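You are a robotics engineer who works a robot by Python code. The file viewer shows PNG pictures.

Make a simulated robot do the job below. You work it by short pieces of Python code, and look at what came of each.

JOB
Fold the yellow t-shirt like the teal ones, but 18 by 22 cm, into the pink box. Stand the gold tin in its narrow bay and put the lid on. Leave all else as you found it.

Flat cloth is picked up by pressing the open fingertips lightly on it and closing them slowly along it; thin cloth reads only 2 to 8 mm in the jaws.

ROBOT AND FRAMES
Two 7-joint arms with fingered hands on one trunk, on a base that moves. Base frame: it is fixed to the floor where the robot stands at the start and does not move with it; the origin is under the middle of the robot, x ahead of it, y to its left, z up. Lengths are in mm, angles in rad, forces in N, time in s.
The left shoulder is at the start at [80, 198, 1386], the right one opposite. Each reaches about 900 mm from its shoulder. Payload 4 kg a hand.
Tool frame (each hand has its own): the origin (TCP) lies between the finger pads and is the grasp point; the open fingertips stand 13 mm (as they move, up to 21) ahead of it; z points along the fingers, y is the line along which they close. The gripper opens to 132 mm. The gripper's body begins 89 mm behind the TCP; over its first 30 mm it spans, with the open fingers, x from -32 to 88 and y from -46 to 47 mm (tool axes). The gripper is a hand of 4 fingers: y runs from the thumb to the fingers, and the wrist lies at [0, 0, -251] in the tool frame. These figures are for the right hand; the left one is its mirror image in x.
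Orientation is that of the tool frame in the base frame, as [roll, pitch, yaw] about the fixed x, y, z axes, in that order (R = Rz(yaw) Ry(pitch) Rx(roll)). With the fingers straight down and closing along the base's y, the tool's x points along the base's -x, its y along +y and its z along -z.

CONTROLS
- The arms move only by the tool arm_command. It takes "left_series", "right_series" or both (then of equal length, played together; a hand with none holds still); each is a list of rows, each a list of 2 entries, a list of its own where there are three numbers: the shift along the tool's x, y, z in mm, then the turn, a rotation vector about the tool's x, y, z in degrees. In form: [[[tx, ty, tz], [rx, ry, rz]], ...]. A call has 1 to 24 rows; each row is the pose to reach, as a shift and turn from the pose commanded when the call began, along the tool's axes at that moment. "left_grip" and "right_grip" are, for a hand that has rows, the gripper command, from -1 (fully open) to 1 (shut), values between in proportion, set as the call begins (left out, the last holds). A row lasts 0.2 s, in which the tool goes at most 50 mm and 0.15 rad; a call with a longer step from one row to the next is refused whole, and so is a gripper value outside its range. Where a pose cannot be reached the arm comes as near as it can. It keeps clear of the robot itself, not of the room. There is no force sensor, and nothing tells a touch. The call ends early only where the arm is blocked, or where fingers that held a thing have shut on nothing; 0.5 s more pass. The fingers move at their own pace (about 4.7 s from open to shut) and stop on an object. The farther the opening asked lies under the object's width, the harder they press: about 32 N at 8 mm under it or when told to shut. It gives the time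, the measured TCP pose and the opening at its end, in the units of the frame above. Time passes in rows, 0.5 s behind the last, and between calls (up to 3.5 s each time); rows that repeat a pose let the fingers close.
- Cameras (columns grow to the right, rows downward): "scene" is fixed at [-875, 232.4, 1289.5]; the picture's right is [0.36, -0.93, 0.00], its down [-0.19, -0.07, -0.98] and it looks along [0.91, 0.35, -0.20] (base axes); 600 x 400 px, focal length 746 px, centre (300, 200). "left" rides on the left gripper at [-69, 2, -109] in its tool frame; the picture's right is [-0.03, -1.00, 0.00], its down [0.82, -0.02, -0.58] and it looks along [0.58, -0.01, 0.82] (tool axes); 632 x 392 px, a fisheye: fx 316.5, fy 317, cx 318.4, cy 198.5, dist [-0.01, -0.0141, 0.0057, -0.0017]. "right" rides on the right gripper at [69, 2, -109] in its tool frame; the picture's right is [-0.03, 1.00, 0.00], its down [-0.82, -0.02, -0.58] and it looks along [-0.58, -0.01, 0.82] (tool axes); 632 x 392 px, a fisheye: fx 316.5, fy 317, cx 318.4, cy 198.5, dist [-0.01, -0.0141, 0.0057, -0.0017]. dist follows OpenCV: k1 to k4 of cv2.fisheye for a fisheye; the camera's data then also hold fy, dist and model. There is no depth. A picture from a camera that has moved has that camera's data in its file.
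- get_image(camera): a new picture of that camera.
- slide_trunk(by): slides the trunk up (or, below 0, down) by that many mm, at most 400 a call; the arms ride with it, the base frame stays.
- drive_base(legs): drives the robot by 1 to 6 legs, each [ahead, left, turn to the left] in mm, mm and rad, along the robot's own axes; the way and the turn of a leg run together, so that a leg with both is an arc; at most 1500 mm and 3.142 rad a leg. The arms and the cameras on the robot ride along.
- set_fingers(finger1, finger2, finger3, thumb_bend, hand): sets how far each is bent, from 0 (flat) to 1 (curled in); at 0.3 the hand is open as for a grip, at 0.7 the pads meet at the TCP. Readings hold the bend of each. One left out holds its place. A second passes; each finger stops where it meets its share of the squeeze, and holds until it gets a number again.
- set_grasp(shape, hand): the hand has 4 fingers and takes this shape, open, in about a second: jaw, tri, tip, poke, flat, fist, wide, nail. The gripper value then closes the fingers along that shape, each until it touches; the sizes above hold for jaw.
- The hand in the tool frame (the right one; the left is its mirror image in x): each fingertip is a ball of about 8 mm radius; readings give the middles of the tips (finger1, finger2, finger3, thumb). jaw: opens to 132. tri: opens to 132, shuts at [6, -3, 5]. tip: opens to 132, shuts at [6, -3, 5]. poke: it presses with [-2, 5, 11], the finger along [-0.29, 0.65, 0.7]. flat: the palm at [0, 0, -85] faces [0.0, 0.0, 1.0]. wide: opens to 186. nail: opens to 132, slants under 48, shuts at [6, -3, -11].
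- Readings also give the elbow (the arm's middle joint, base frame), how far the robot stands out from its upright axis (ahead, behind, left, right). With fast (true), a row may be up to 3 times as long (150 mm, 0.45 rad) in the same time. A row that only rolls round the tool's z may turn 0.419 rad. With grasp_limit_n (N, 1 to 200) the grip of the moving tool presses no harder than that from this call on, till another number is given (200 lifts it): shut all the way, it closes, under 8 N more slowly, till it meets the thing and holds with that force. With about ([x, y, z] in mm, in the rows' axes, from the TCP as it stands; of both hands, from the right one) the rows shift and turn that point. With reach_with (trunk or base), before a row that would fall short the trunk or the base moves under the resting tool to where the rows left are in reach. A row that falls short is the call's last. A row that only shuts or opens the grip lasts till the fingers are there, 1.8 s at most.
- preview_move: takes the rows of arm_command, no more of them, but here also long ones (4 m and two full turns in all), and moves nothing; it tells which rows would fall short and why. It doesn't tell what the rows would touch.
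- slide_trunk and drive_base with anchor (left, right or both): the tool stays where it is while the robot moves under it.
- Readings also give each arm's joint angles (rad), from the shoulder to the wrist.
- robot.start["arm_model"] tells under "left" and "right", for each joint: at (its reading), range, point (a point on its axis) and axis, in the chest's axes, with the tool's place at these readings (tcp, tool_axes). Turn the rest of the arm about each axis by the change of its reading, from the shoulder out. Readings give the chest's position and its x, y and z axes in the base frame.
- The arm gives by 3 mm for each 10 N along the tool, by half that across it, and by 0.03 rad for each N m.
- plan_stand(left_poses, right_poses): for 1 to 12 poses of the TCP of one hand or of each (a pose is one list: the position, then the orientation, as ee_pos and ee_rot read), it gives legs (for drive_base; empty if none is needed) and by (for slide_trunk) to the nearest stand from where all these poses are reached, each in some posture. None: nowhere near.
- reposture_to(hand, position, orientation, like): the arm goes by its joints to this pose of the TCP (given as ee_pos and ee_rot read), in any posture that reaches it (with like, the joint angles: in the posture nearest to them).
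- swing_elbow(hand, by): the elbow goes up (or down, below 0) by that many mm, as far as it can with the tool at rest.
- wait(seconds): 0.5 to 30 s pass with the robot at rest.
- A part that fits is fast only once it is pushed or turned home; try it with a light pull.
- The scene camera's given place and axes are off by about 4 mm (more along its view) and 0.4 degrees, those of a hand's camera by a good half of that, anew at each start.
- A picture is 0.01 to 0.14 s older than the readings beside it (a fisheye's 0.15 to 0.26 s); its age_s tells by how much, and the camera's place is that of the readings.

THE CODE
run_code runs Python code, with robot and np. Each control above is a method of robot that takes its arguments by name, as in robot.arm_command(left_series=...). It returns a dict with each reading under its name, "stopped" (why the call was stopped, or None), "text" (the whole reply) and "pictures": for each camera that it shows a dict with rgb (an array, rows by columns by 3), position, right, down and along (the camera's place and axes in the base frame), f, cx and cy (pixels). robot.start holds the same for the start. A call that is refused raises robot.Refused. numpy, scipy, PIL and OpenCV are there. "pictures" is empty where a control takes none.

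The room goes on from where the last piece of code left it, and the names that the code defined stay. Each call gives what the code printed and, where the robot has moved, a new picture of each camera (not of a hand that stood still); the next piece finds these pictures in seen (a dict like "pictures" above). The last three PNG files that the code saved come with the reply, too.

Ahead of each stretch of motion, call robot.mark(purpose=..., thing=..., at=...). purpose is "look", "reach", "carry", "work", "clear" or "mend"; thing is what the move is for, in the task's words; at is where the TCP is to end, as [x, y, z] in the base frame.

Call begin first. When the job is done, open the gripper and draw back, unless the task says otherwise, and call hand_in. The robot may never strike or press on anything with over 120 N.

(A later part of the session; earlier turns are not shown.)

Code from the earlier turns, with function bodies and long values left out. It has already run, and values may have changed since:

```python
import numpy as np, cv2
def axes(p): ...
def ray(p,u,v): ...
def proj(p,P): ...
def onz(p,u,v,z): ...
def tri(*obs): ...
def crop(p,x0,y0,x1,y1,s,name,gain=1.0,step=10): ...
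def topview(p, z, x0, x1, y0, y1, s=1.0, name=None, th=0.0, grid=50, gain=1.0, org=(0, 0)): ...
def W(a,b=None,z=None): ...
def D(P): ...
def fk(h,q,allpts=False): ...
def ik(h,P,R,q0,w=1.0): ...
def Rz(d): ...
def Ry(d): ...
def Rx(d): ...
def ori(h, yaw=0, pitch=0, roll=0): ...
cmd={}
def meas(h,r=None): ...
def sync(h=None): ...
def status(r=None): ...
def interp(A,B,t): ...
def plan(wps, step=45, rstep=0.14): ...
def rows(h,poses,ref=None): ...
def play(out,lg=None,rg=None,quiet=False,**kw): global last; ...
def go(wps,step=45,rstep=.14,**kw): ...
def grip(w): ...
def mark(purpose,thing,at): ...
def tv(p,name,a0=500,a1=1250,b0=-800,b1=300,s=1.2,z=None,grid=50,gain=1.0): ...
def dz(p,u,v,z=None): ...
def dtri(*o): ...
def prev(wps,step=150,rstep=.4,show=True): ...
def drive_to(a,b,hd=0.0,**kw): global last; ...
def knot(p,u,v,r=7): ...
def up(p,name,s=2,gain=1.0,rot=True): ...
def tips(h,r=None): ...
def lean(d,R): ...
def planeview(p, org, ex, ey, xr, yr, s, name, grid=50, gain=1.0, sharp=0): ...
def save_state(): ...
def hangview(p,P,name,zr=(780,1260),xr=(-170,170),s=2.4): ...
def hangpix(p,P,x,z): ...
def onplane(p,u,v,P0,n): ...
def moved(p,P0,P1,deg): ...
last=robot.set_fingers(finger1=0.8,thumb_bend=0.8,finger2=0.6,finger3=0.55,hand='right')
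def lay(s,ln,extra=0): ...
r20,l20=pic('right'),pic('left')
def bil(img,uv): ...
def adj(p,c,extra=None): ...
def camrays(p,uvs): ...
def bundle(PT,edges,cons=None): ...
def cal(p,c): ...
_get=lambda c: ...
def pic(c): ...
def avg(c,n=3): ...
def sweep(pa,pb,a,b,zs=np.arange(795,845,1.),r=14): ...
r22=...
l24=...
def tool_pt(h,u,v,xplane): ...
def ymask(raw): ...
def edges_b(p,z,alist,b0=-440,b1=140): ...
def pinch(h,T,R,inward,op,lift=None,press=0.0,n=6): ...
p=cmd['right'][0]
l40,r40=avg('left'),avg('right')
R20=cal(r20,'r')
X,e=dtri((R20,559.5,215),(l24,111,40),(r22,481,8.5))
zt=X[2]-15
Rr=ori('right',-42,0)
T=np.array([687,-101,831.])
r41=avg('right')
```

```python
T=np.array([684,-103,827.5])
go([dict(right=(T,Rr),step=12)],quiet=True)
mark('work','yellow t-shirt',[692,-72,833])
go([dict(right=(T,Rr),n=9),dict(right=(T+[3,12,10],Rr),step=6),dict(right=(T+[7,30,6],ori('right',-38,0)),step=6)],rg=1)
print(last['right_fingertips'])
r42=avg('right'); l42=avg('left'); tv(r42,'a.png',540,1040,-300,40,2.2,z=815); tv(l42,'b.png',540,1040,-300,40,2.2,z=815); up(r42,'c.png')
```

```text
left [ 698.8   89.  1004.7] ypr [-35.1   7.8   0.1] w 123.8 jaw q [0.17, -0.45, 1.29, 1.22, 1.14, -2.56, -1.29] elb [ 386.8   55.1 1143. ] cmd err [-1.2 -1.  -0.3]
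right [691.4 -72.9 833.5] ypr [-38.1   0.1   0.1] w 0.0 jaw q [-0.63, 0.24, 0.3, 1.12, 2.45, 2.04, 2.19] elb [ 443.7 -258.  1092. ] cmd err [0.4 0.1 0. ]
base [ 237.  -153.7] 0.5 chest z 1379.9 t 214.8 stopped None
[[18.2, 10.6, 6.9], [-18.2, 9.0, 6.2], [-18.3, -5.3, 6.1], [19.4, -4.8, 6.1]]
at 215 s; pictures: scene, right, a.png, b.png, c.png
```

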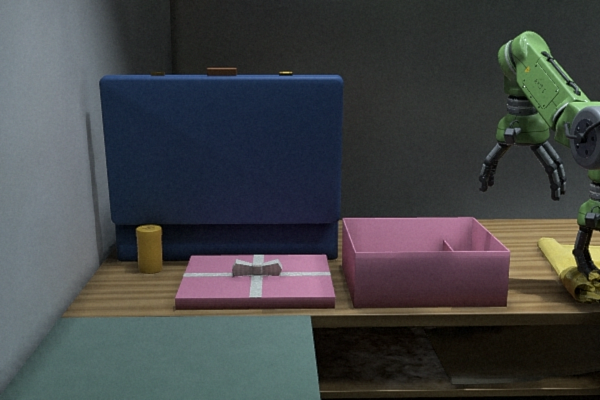

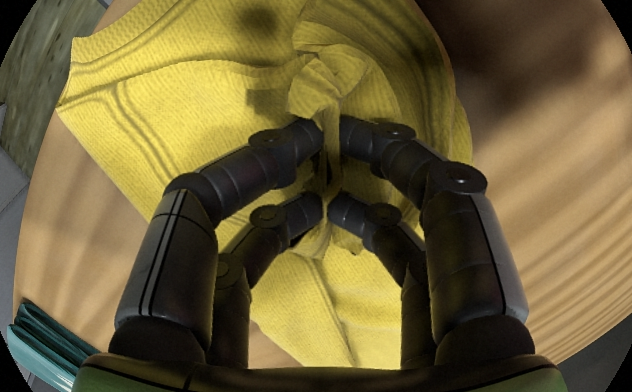

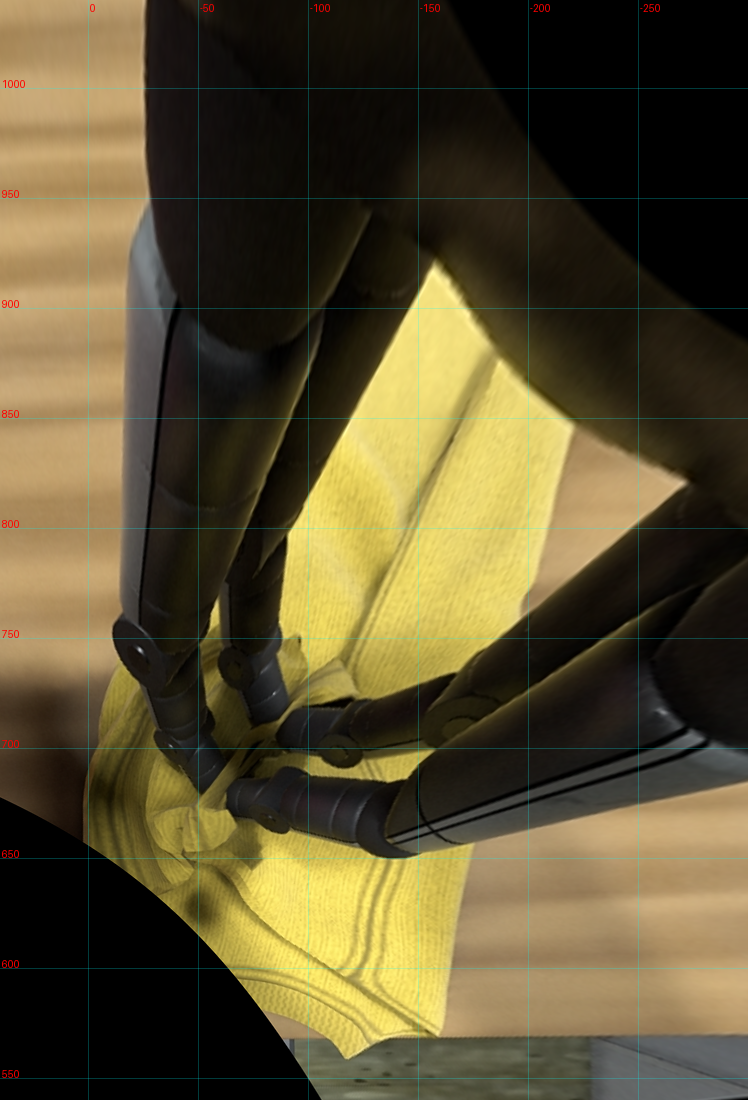

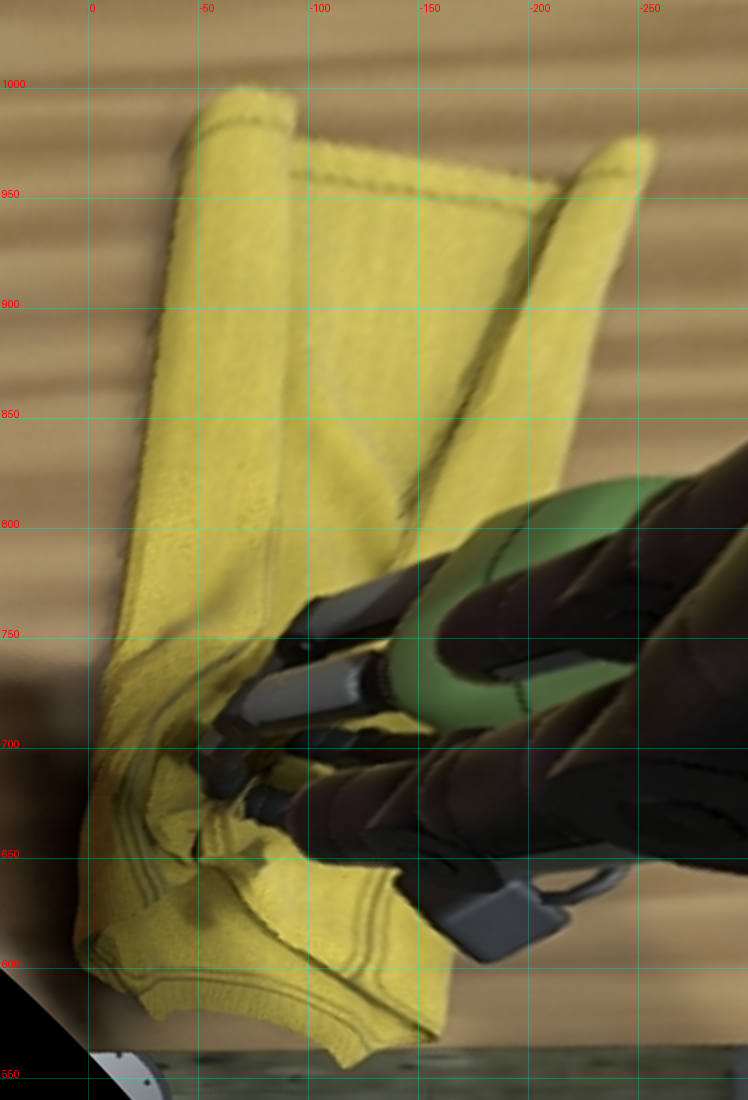

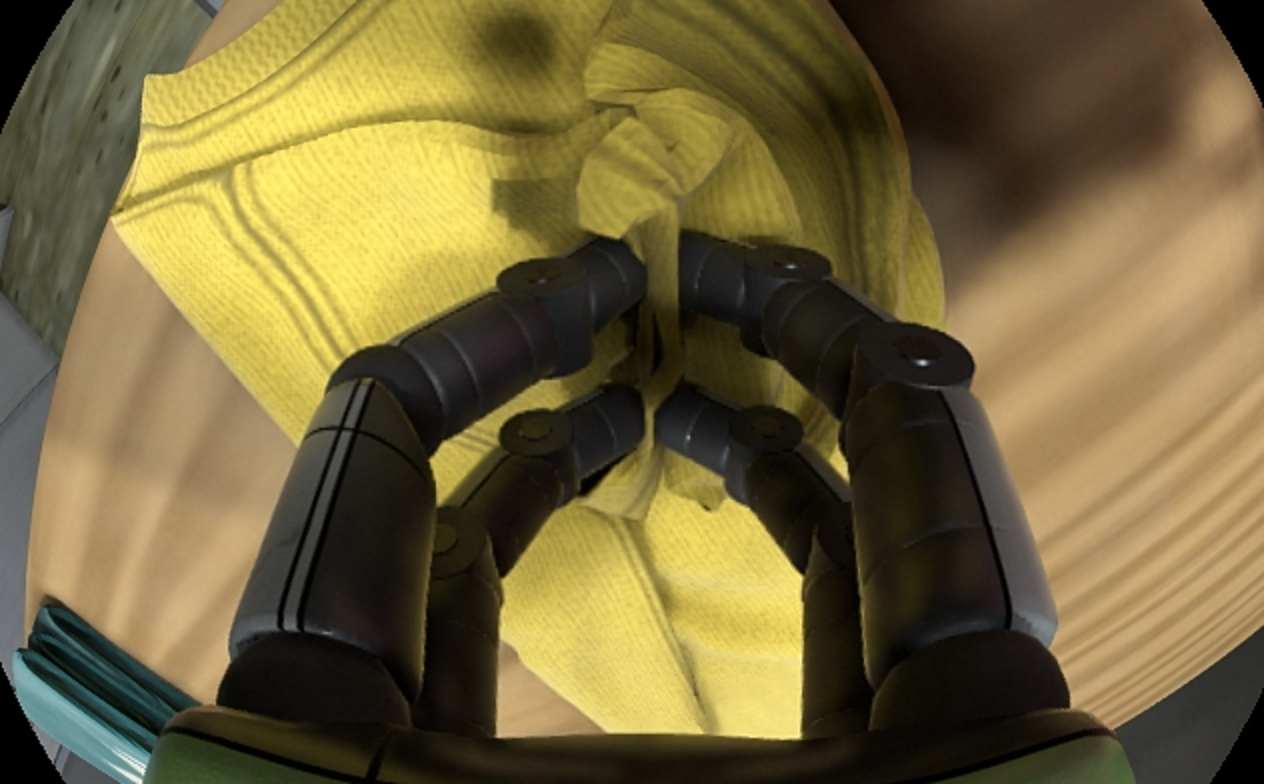

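```python
p=cmd['right'][0]+[-2,-8,-2]
mark('clear','yellow t-shirt',[720,-205,990])
go([dict(right=(p,None),n=2)],quiet=True)
go([dict(right=(p,None),n=3),dict(right=(p+[2,2,45],None),step=12)],rg=grip(22),quiet=True)
go([dict(right=([720,-205,990],ori('right',-10,0)),left=([720,20,995],ori('left',-15,0)),n=14)],rg=grip(110))
r43=avg('right'); l43=avg('left'); tv(r43,'a.png',540,1040,-300,40,2.3,z=812); tv(l43,'b.png',540,1040,-300,40,2.3,z=812)
```

```text
left [719.8  19.4 994.9] ypr [-15.1   0.1  -0.2] w 123.8 jaw q [-0.06, -0.32, 1.34, 0.94, 1.02, -2.55, -0.76] elb [ 421.1   35.9 1166. ] cmd err [-0.2 -0.6 -0.1]
right [ 720.6 -204.2  990.6] ypr [-10.3   0.2   0. ] w 109.4 jaw q [-0.35, -0.13, 1.07, 1.06, 2.02, 2.67, 0.99] elb [ 443.5 -306.5 1147. ] cmd err [0.6 0.8 0.6]
base [ 237.  -153.7] 0.5 chest z 1383.2 t 222.1 stopped None
at 222 s; pictures: scene, right, left, a.png, b.png
```

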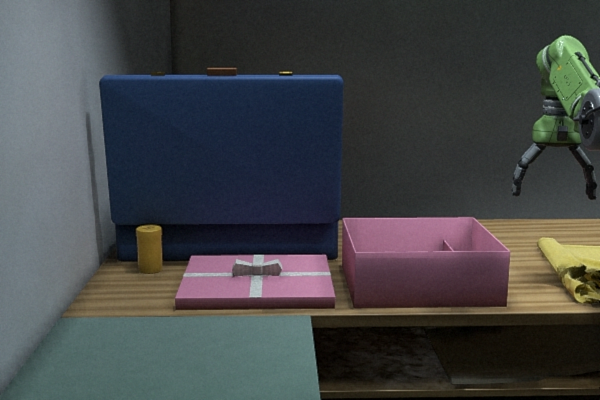

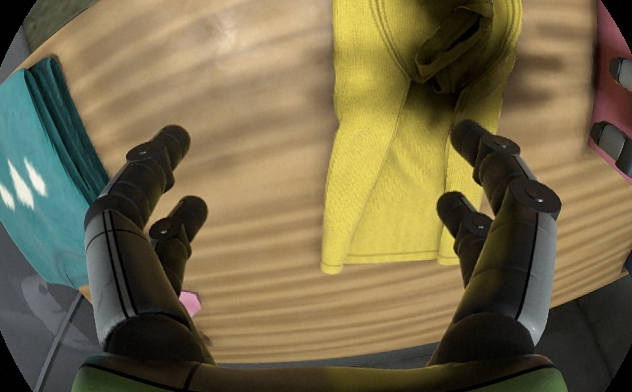

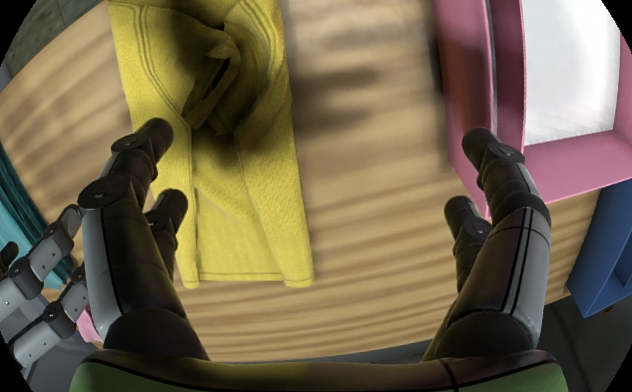

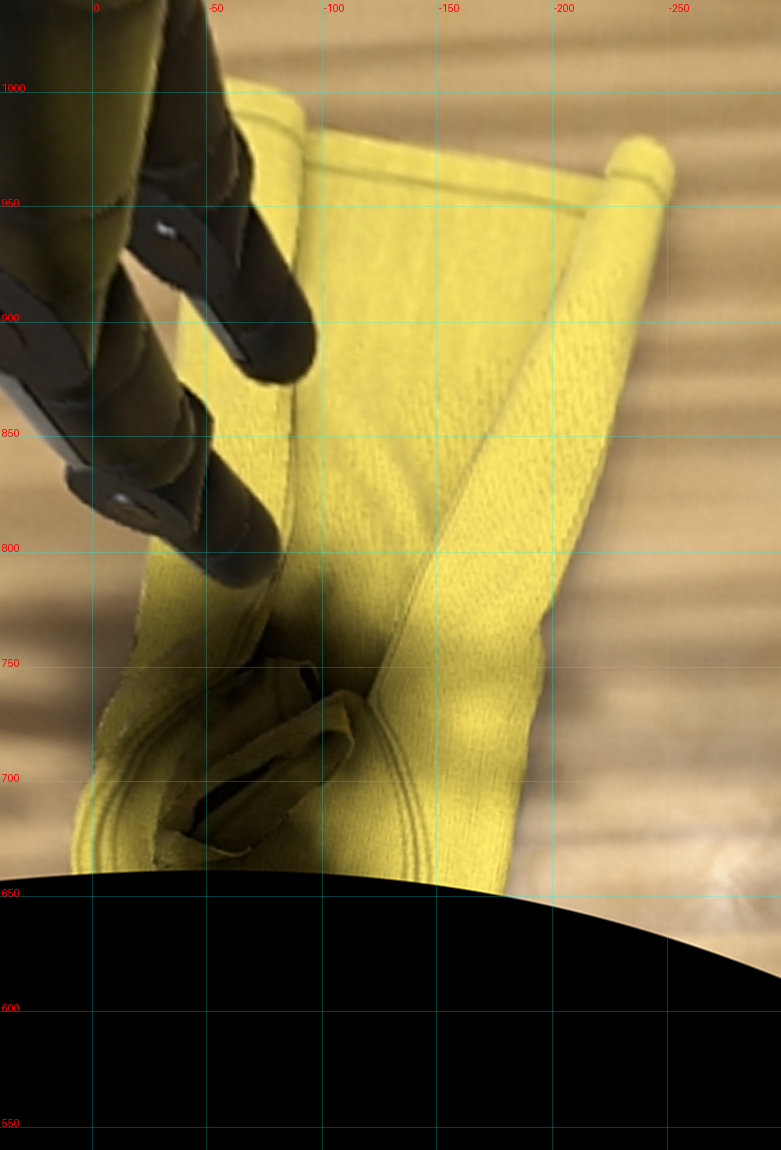

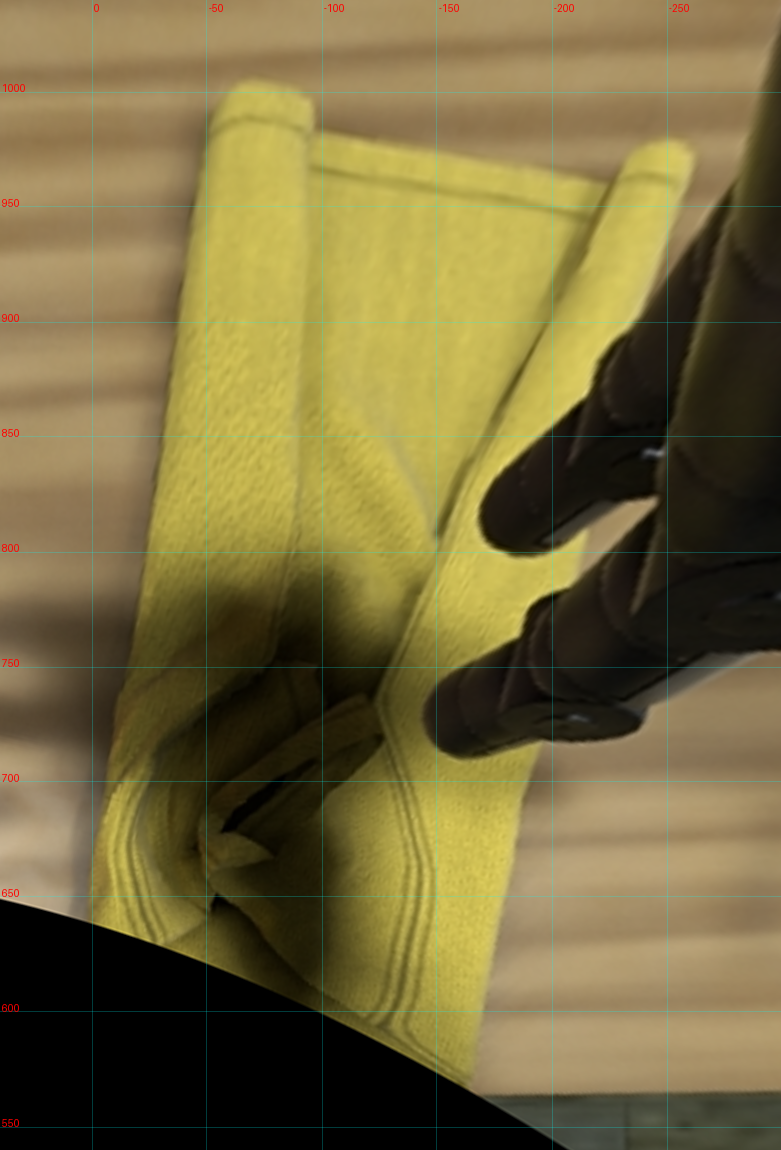

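```python
mark('reach','yellow t-shirt',[930,-255,880])
drive_to(274,-172)
w=[dict(left=([920,-45,1005],lean(12,ori('left',-96,0))),right=([900,-250,1005],lean(12,ori('right',80,0))),step=35,rstep=.14)]
r=prev(w,step=35,rstep=.14)
if 'every row' in r['text']:
    go(w,lg=grip(40),rg=grip(40),quiet=True)
    last=robot.slide_trunk(by=-125); sync(); status()
    l44,r44=avg('left'),avg('right'); up(l44,'a.png'); up(r44,'b.png')
```

```text
left [743.2   6.3 994.9] ypr [-15.5   0.1  -0.2] w 123.8 jaw q [-0.06, -0.32, 1.34, 0.94, 1.02, -2.55, -0.76] elb [ 444.5   24.3 1166. ] cmd err [0. 0. 0.]
right [ 742.9 -217.6  990.1] ypr [-10.6   0.1   0. ] w 109.4 jaw q [-0.35, -0.13, 1.07, 1.06, 2.02, 2.66, 0.99] elb [ 465.6 -318.6 1147. ] cmd err [0. 0. 0.]
base [ 257.5 -166.8] 0.6 chest z 1383.2 t 225.1 stopped stopped in leg 1: the robot was blocked (the scanner: something stands in the base's way); the commanded pose is now the measured one
12 rows: every row is in reach
left [920.  -44.8 880.9] ypr [-95.8  -1.4  11.9] w 39.6 jaw q [-0.15, 0.46, 0.55, 0.93, 0.71, -2.15, -2.37] elb [ 570.1   -3.8 1051. ] cmd err [0. 0. 0.]
right [ 899.9 -250.4  880.9] ypr [ 80.1   2.  -11.7] w 40.1 jaw q [-0.22, 0.3, 0.89, 0.69, 2.4, 2.06, -0.31] elb [ 550.6 -316.3 1070. ] cmd err [0. 0. 0.]
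base [ 257.5 -166.8] 0.6 chest z 1260.1 t 230.2 stopped None
at 230 s; pictures: scene, right, left, a.png, b.png
```

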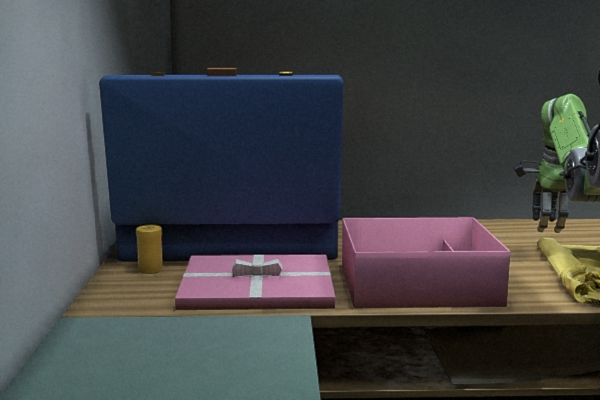

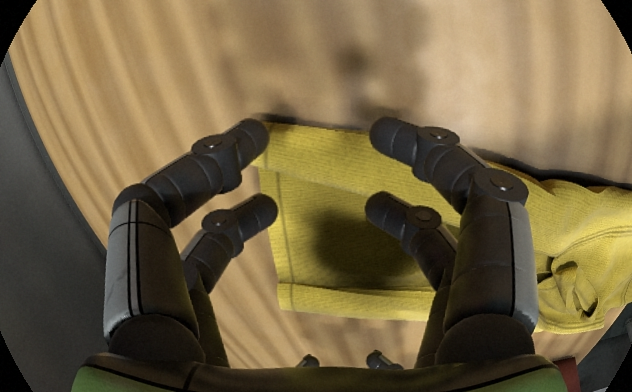

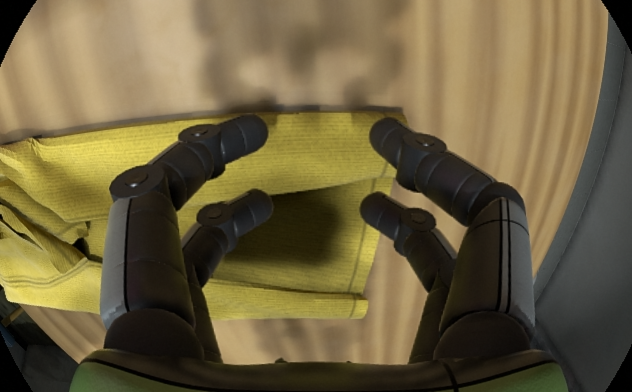

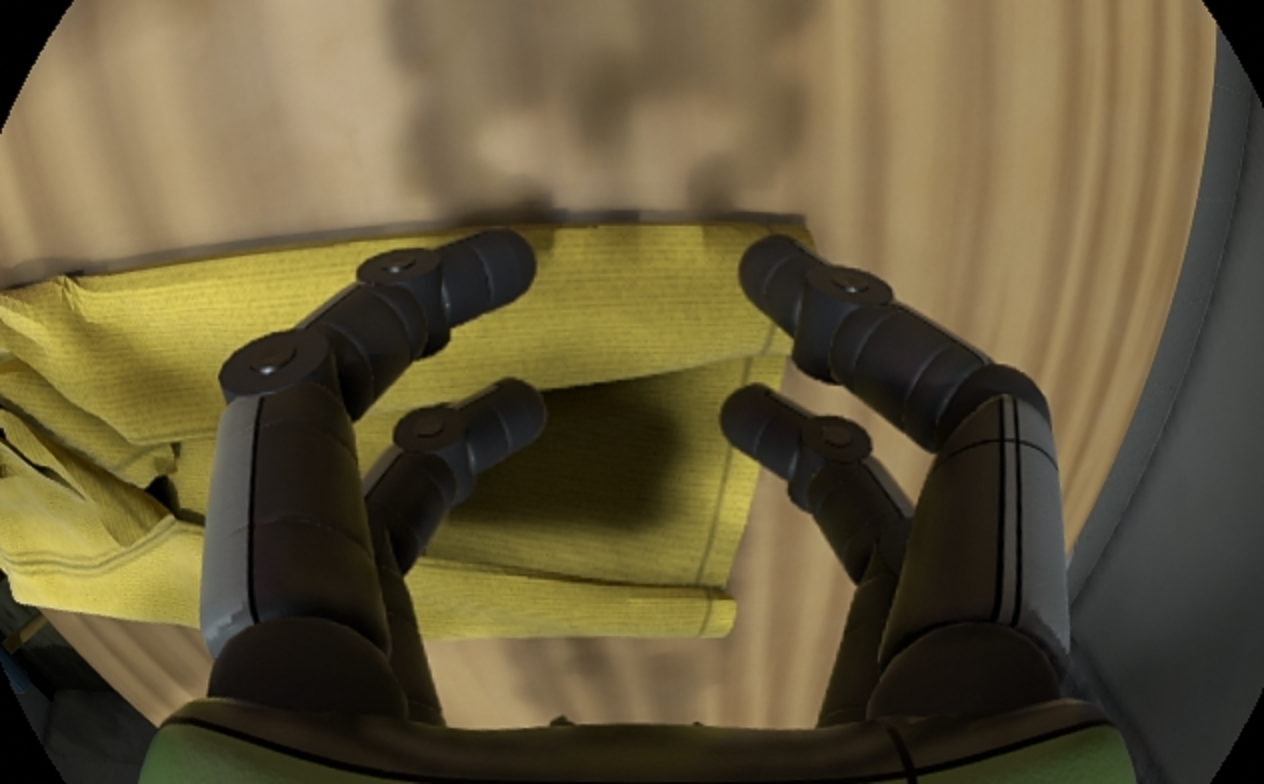

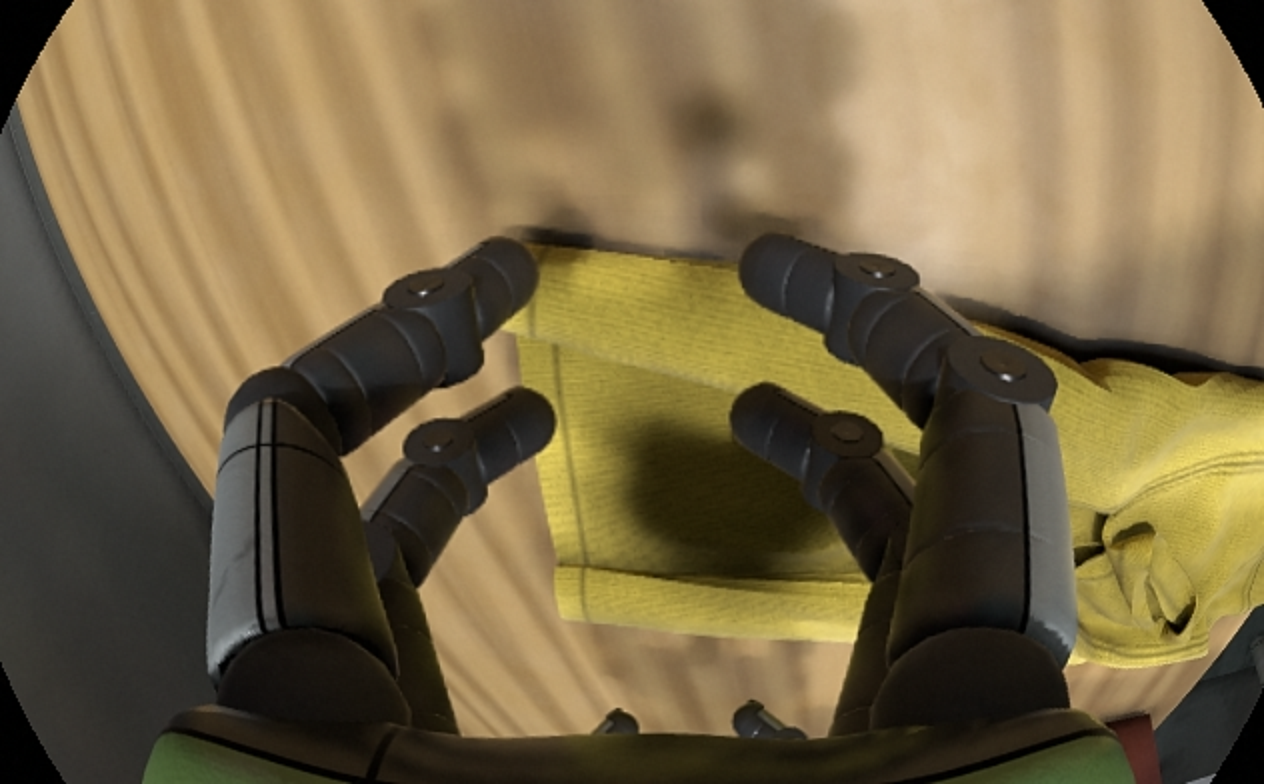

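```python
status()
l45=avg('left',3); r45=avg('right',3); s45=avg('scene',3)
up(l45,'l45.png'); up(r45,'r45.png'); up(s45,'s45.png')
```

```text
left [920.  -44.8 880.9] ypr [-95.8  -1.4  11.9] w 39.6 jaw q [-0.15, 0.46, 0.55, 0.93, 0.71, -2.15, -2.37] elb [ 570.1   -3.8 1051. ] cmd err [0. 0. 0.]
right [ 899.9 -250.4  880.9] ypr [ 80.1   2.  -11.7] w 40.1 jaw q [-0.22, 0.3, 0.89, 0.69, 2.4, 2.06, -0.31] elb [ 550.6 -316.3 1070. ] cmd err [0. 0. 0.]
base [ 257.5 -166.8] 0.6 chest z 1260.1 t 230.2 stopped None
at 230 s; pictures: l45.png, r45.png, s45.png
```

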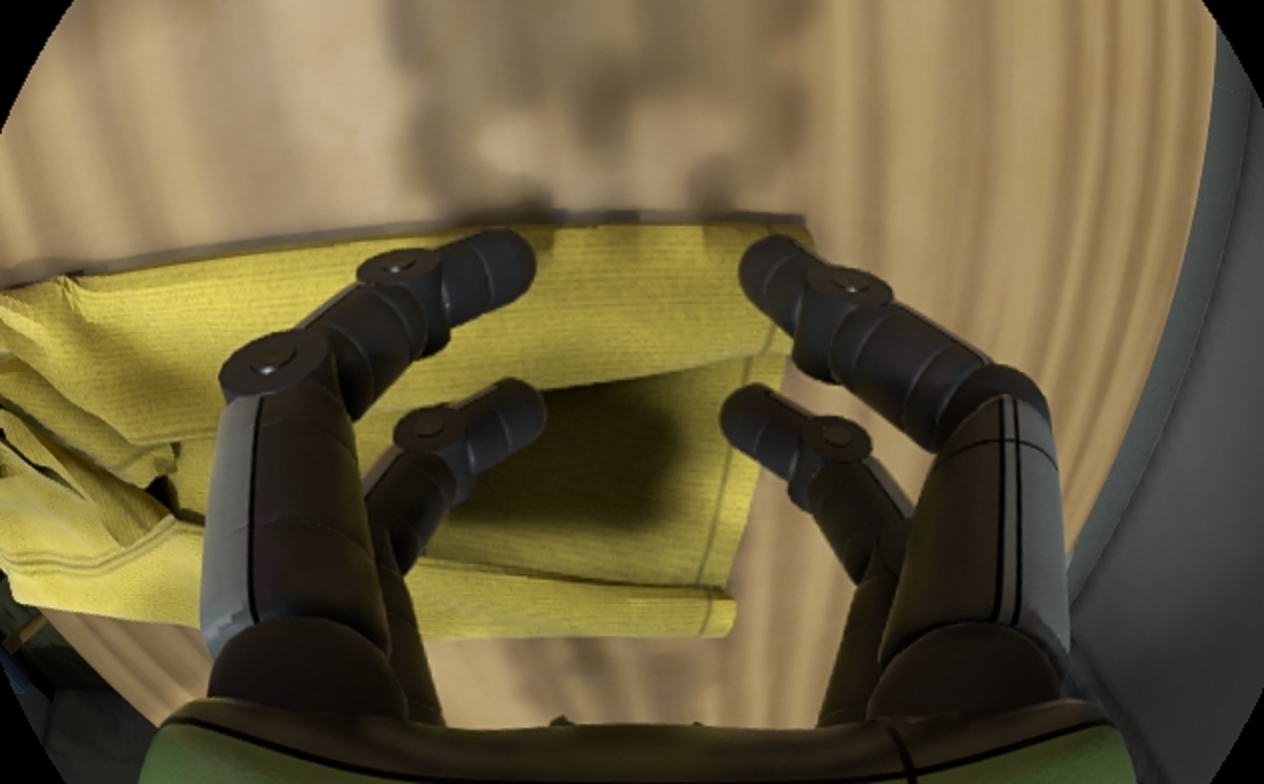

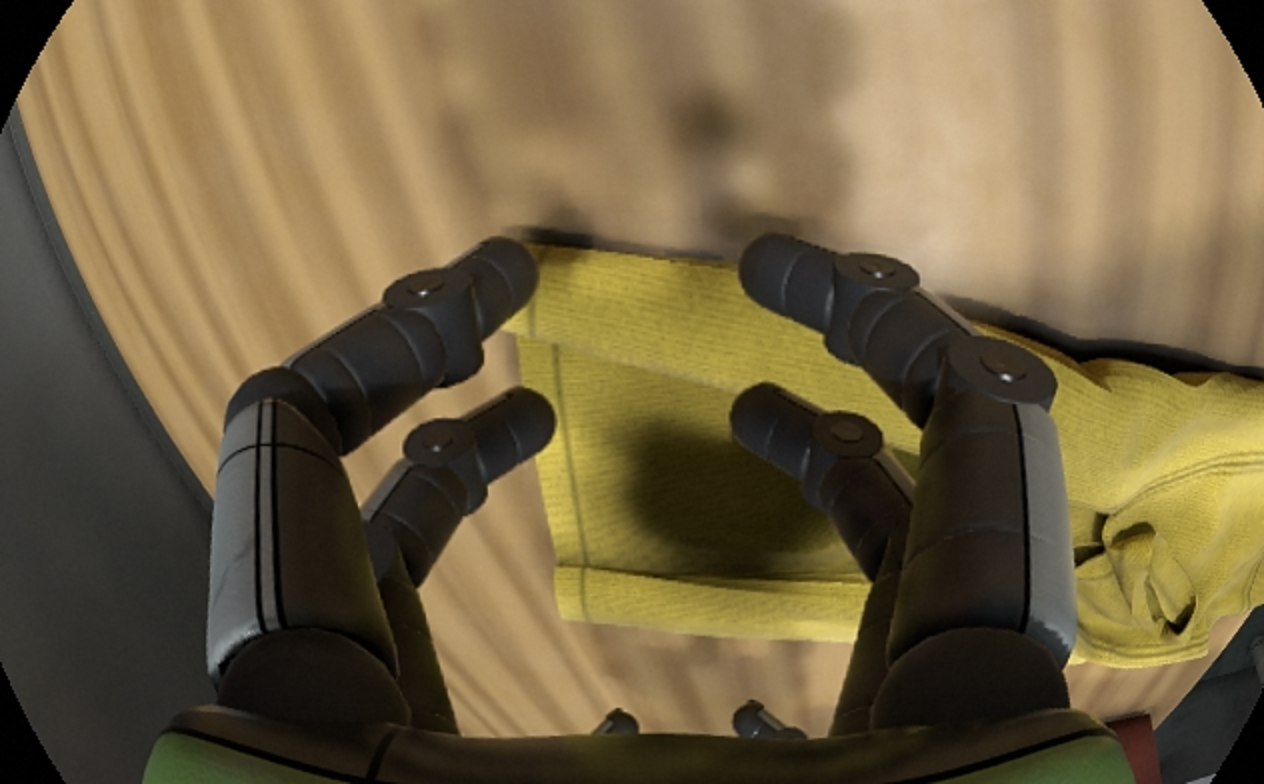

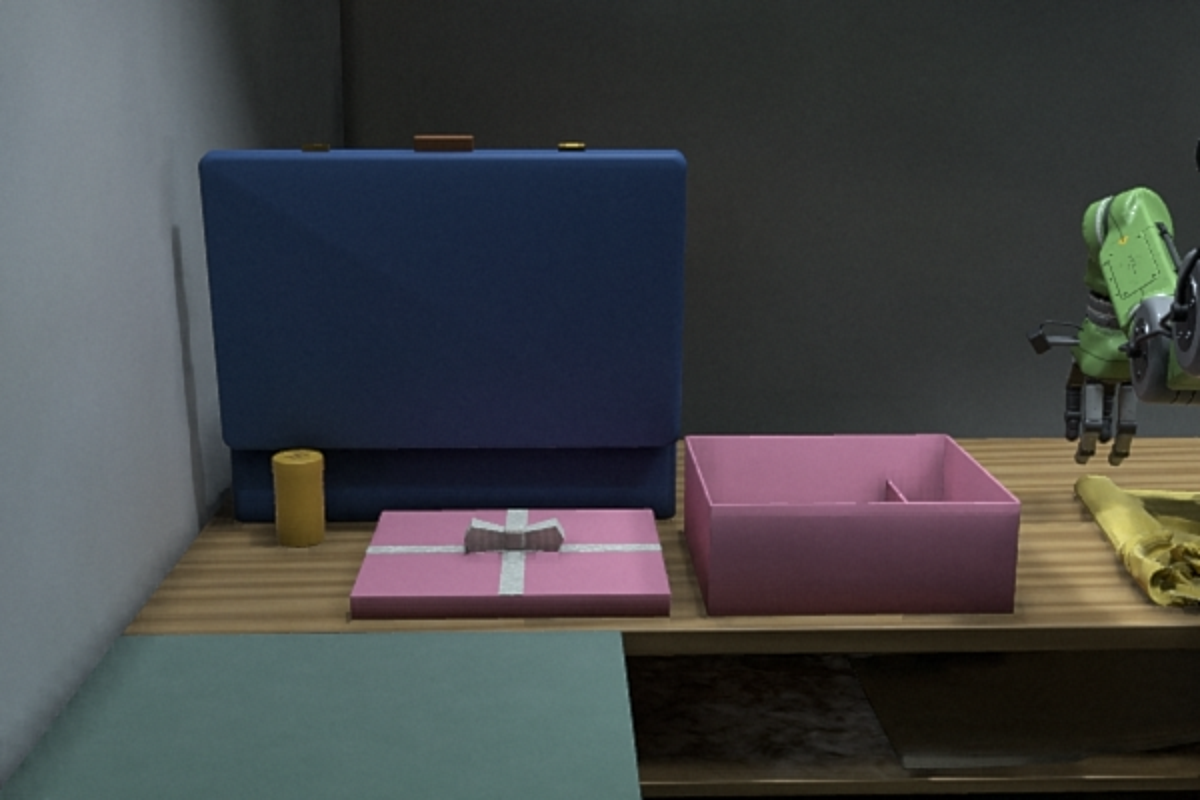

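```python
tv(l45,'tl.png',500,1100,-350,100,2,z=812,grid=50)
tv(r45,'tr.png',500,1100,-350,100,2,z=812,grid=50)
tv(l43,'tl43.png',500,1100,-350,100,2,z=812,grid=50)
print(tips('left').round(0), tips('right').round(0))
```

```text
[[896. -24. 871.]
 [892. -60. 870.]
 [946. -66. 881.]
 [950. -29. 882.]] [[ 871. -264.  870.]
 [ 877. -227.  871.]
 [ 931. -238.  882.]
 [ 925. -274.  881.]]
at 230 s; pictures: tl.png, tr.png, tl43.png
```

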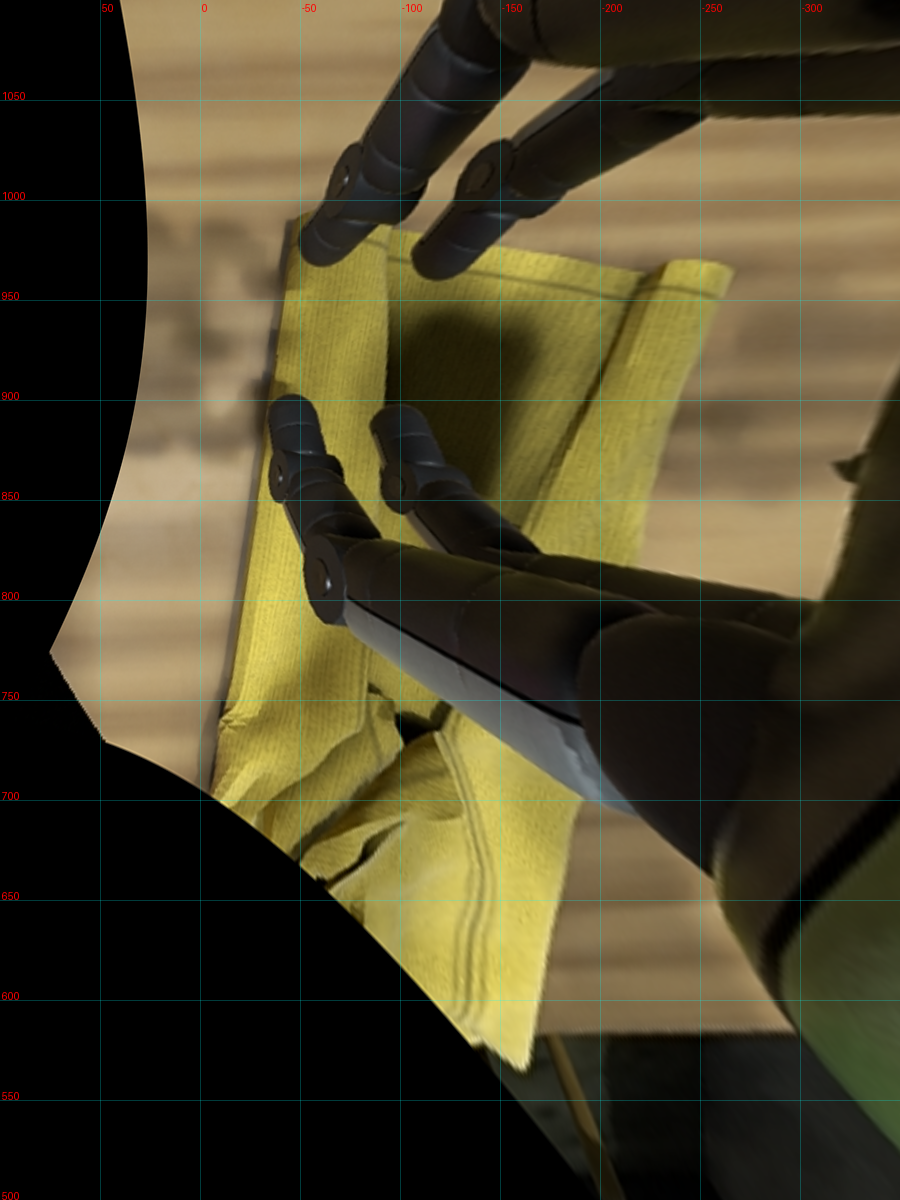

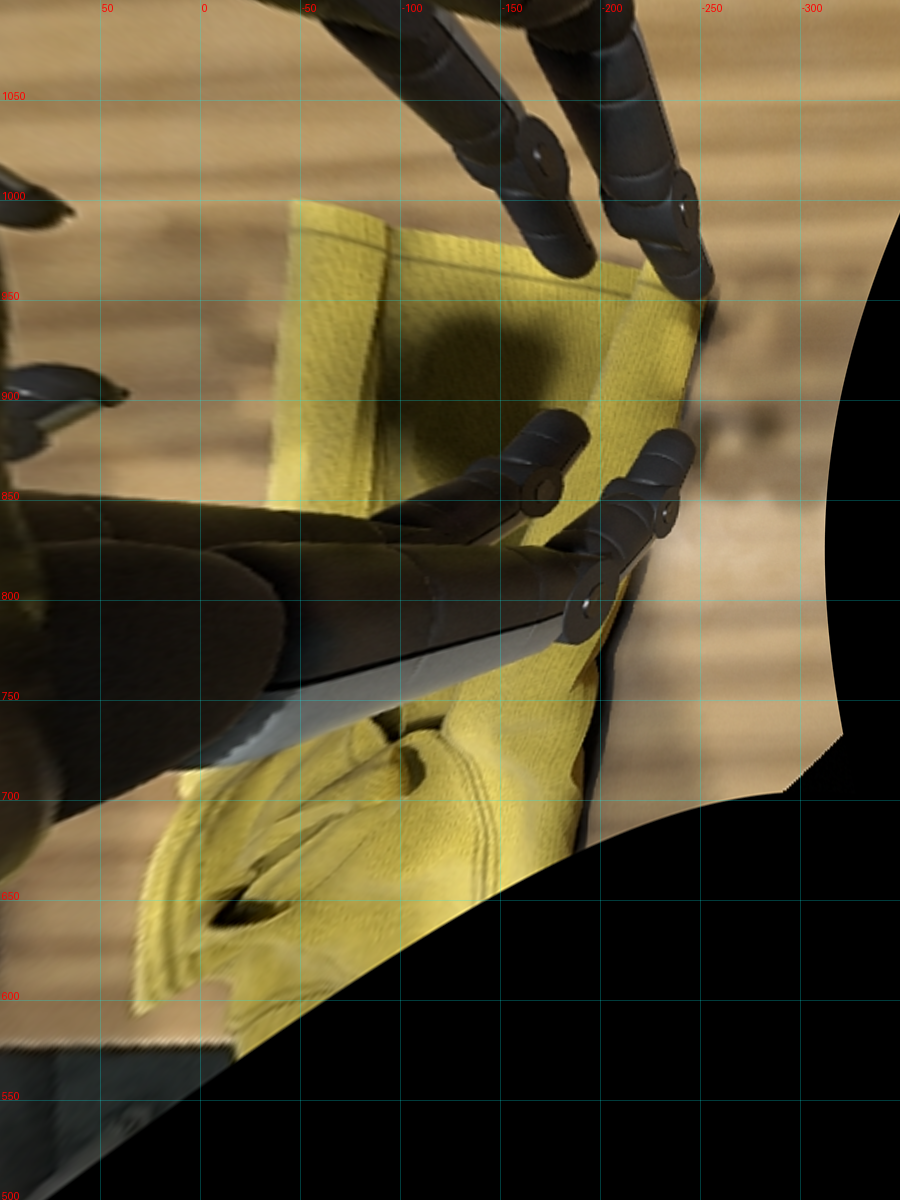

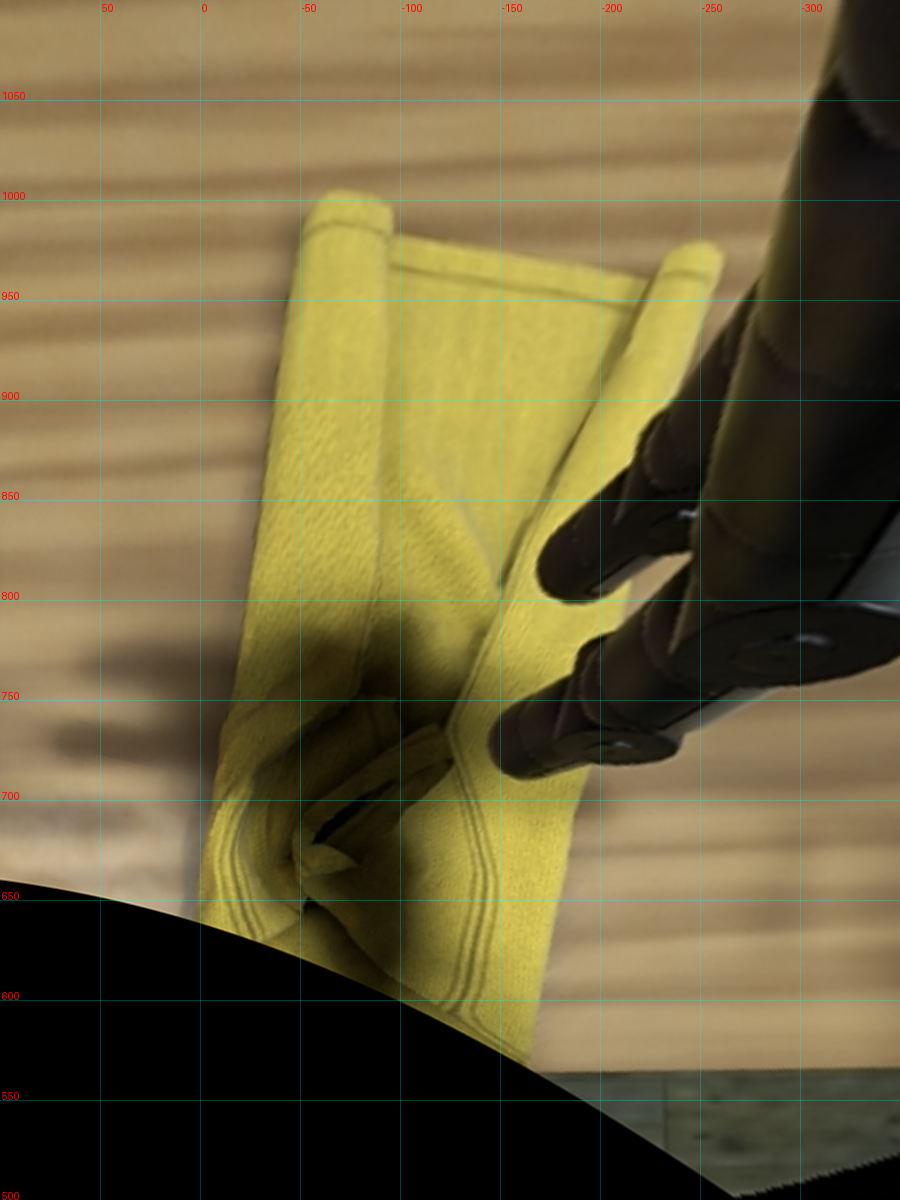

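```python
c9,s9=np.cos(np.radians(9)),np.sin(np.radians(9))
def UV(u,v,z): return np.array([650+u*c9+v*s9,-89-u*s9+v*c9,z])
def toUV(P): 
    P=np.array(P,float); return np.array([(P[0]-650)*c9-(P[1]+89)*s9,(P[0]-650)*s9+(P[1]+89)*c9,P[2]])
for ln in (0,2,4):
    RL=lean(ln,ori('left',-99,0)); RR0=lean(0,ori('right',71,0)); RR1=ori('right',81,0)
    print(ln,UV(288,67,819).round(),UV(287,-105,828).round())
    r=prev([dict(left=(UV(288,67,850),RL),right=(UV(287,-105,850),RR0)),dict(left=(UV(288,67,819),RL),right=(UV(287,-105,828),RR0)),dict(right=(UV(287,-68,819),RR1))])
print(r['text'])
for (a,b) in [(900,-60),(940,-65),(965,-70),(890,-212),(920,-225),(945,-235),(930,-150)]: print(a,b,sweep(l45,r45,a,b),sweep(l43,r43,a,b))
```

```text
0 [945. -68. 819.] [ 917. -238.  828.]
3 rows: every row is in reach
2 [945. -68. 819.] [ 917. -238.  828.]
3 rows: every row is in reach
4 [945. -68. 819.] [ 917. -238.  828.]
3 rows: every row is in reach
every row is in reach
left fingertips at the last pose, as now bent (base frame): [[871.0, 302.0, 812.0], [879.0, 267.0, 811.0], [933.0, 280.0, 815.0], [925.0, 315.0, 816.0]]
right fingertips at the last pose, as now bent (base frame): [[908.0, 136.0, 813.0], [899.0, 171.0, 813.0], [954.0, 183.0, 814.0], [962.0, 147.0, 814.0]]
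900 -60 (np.float64(823.0), 0.17) (np.float64(827.0), 0.07)
940 -65 (np.float64(795.0), 0.16) (np.float64(801.0), 0.15)
965 -70 (np.float64(820.0), 0.25) (np.float64(811.0), 0.33)
890 -212 (np.float64(817.0), 0.39) (np.float64(804.0), 0.31)
920 -225 (np.float64(835.0), 0.2) (np.float64(822.0), 0.86)
945 -235 (np.float64(818.0), 0.25) (np.float64(821.0), 0.79)
930 -150 (np.float64(804.0), 0.9) (np.float64(807.0), 0.86)
at 230 s; pictures: scene
```

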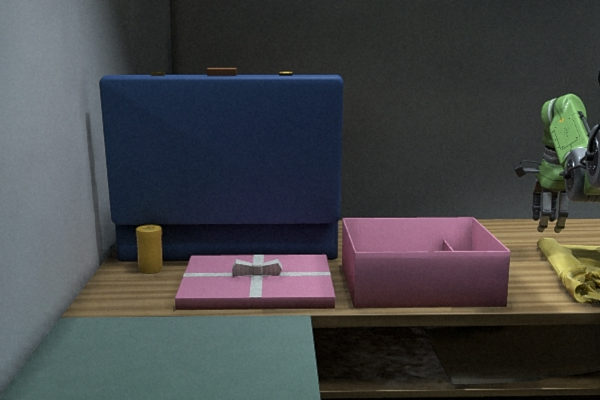

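```python
def HH(u,z,ln,vl=67,vr=-68): 
    Ra=Rz(-9)@Ry(-ln)@Rz(9)
    return dict(left=(UV(u,vl,z),Ra@ori('left',-99,0)),right=(UV(u,vr,z),Ra@ori('right',81,0)))
arc=[(270,819,0),(255,860,3),(215,900,8),(160,925,13),(100,920,18),(50,890,24),(14,855,28)]
w=[dict(left=(UV(288,67,819),lean(1.5,ori('left',-99,0))),right=(UV(287,-105,828),ori('right',71,0)))]+[HH(*x) for x in arc]
r=prev(w); print(r['text'])
```

```text
8 rows: every row is in reach
every row is in reach
left fingertips at the last pose, as now bent (base frame): [[609.0, 242.0, 836.0], [617.0, 207.0, 836.0], [665.0, 218.0, 863.0], [657.0, 253.0, 863.0]]
right fingertips at the last pose, as now bent (base frame): [[647.0, 75.0, 836.0], [639.0, 110.0, 836.0], [687.0, 121.0, 862.0], [695.0, 85.0, 862.0]]
at 230 s; pictures: scene
```

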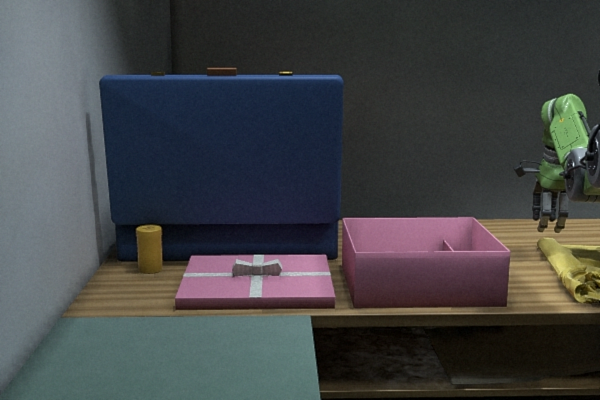

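```python
mark('reach','yellow t-shirt hem',UV(288,67,820))
RL=lean(1.5,ori('left',-99,0)); RR0=ori('right',71,0)
go([dict(left=(UV(288,67,848),RL),right=(UV(287,-104,850),RR0)),dict(left=(UV(288,67,820),RL),right=(UV(287,-104,829),RR0),step=12)],lg=grip(48),rg=grip(48))
print(tips('left').round(1),tips('right').round(1))
l46=avg('left',2); r46=avg('right',2); up(l46,'l.png'); up(r46,'r.png')
```

```text
left [946.4 -68.3 819.4] ypr [-98.9  -0.3   1.7] w 47.5 jaw q [-0.17, 0.97, 0.1, 0.48, 0.57, -1.83, -2.56] elb [ 635.   -19.3 1116. ] cmd err [ 1.5 -0.4 -0.6]
right [ 917.7 -236.2  828.1] ypr [71.3  0.1 -0.1] w 47.8 jaw q [-0.22, 0.74, 0.45, 0.41, 2.51, 1.95, -0.09] elb [ 614.2 -303.1 1109. ] cmd err [ 0.6  0.4 -0.9]
base [ 257.5 -166.8] 0.6 chest z 1260.1 t 232.5 stopped None
[[918.  -45.6 813.7]
 [912.5 -80.9 813.2]
 [975.2 -91.5 815.6]
 [980.9 -55.8 816.1]] [[ 881.7 -242.7  823. ]
 [ 892.8 -208.9  823.2]
 [ 954.2 -230.1  822.9]
 [ 942.1 -264.7  823.2]]
at 233 s; pictures: scene, right, left, l.png, r.png
```

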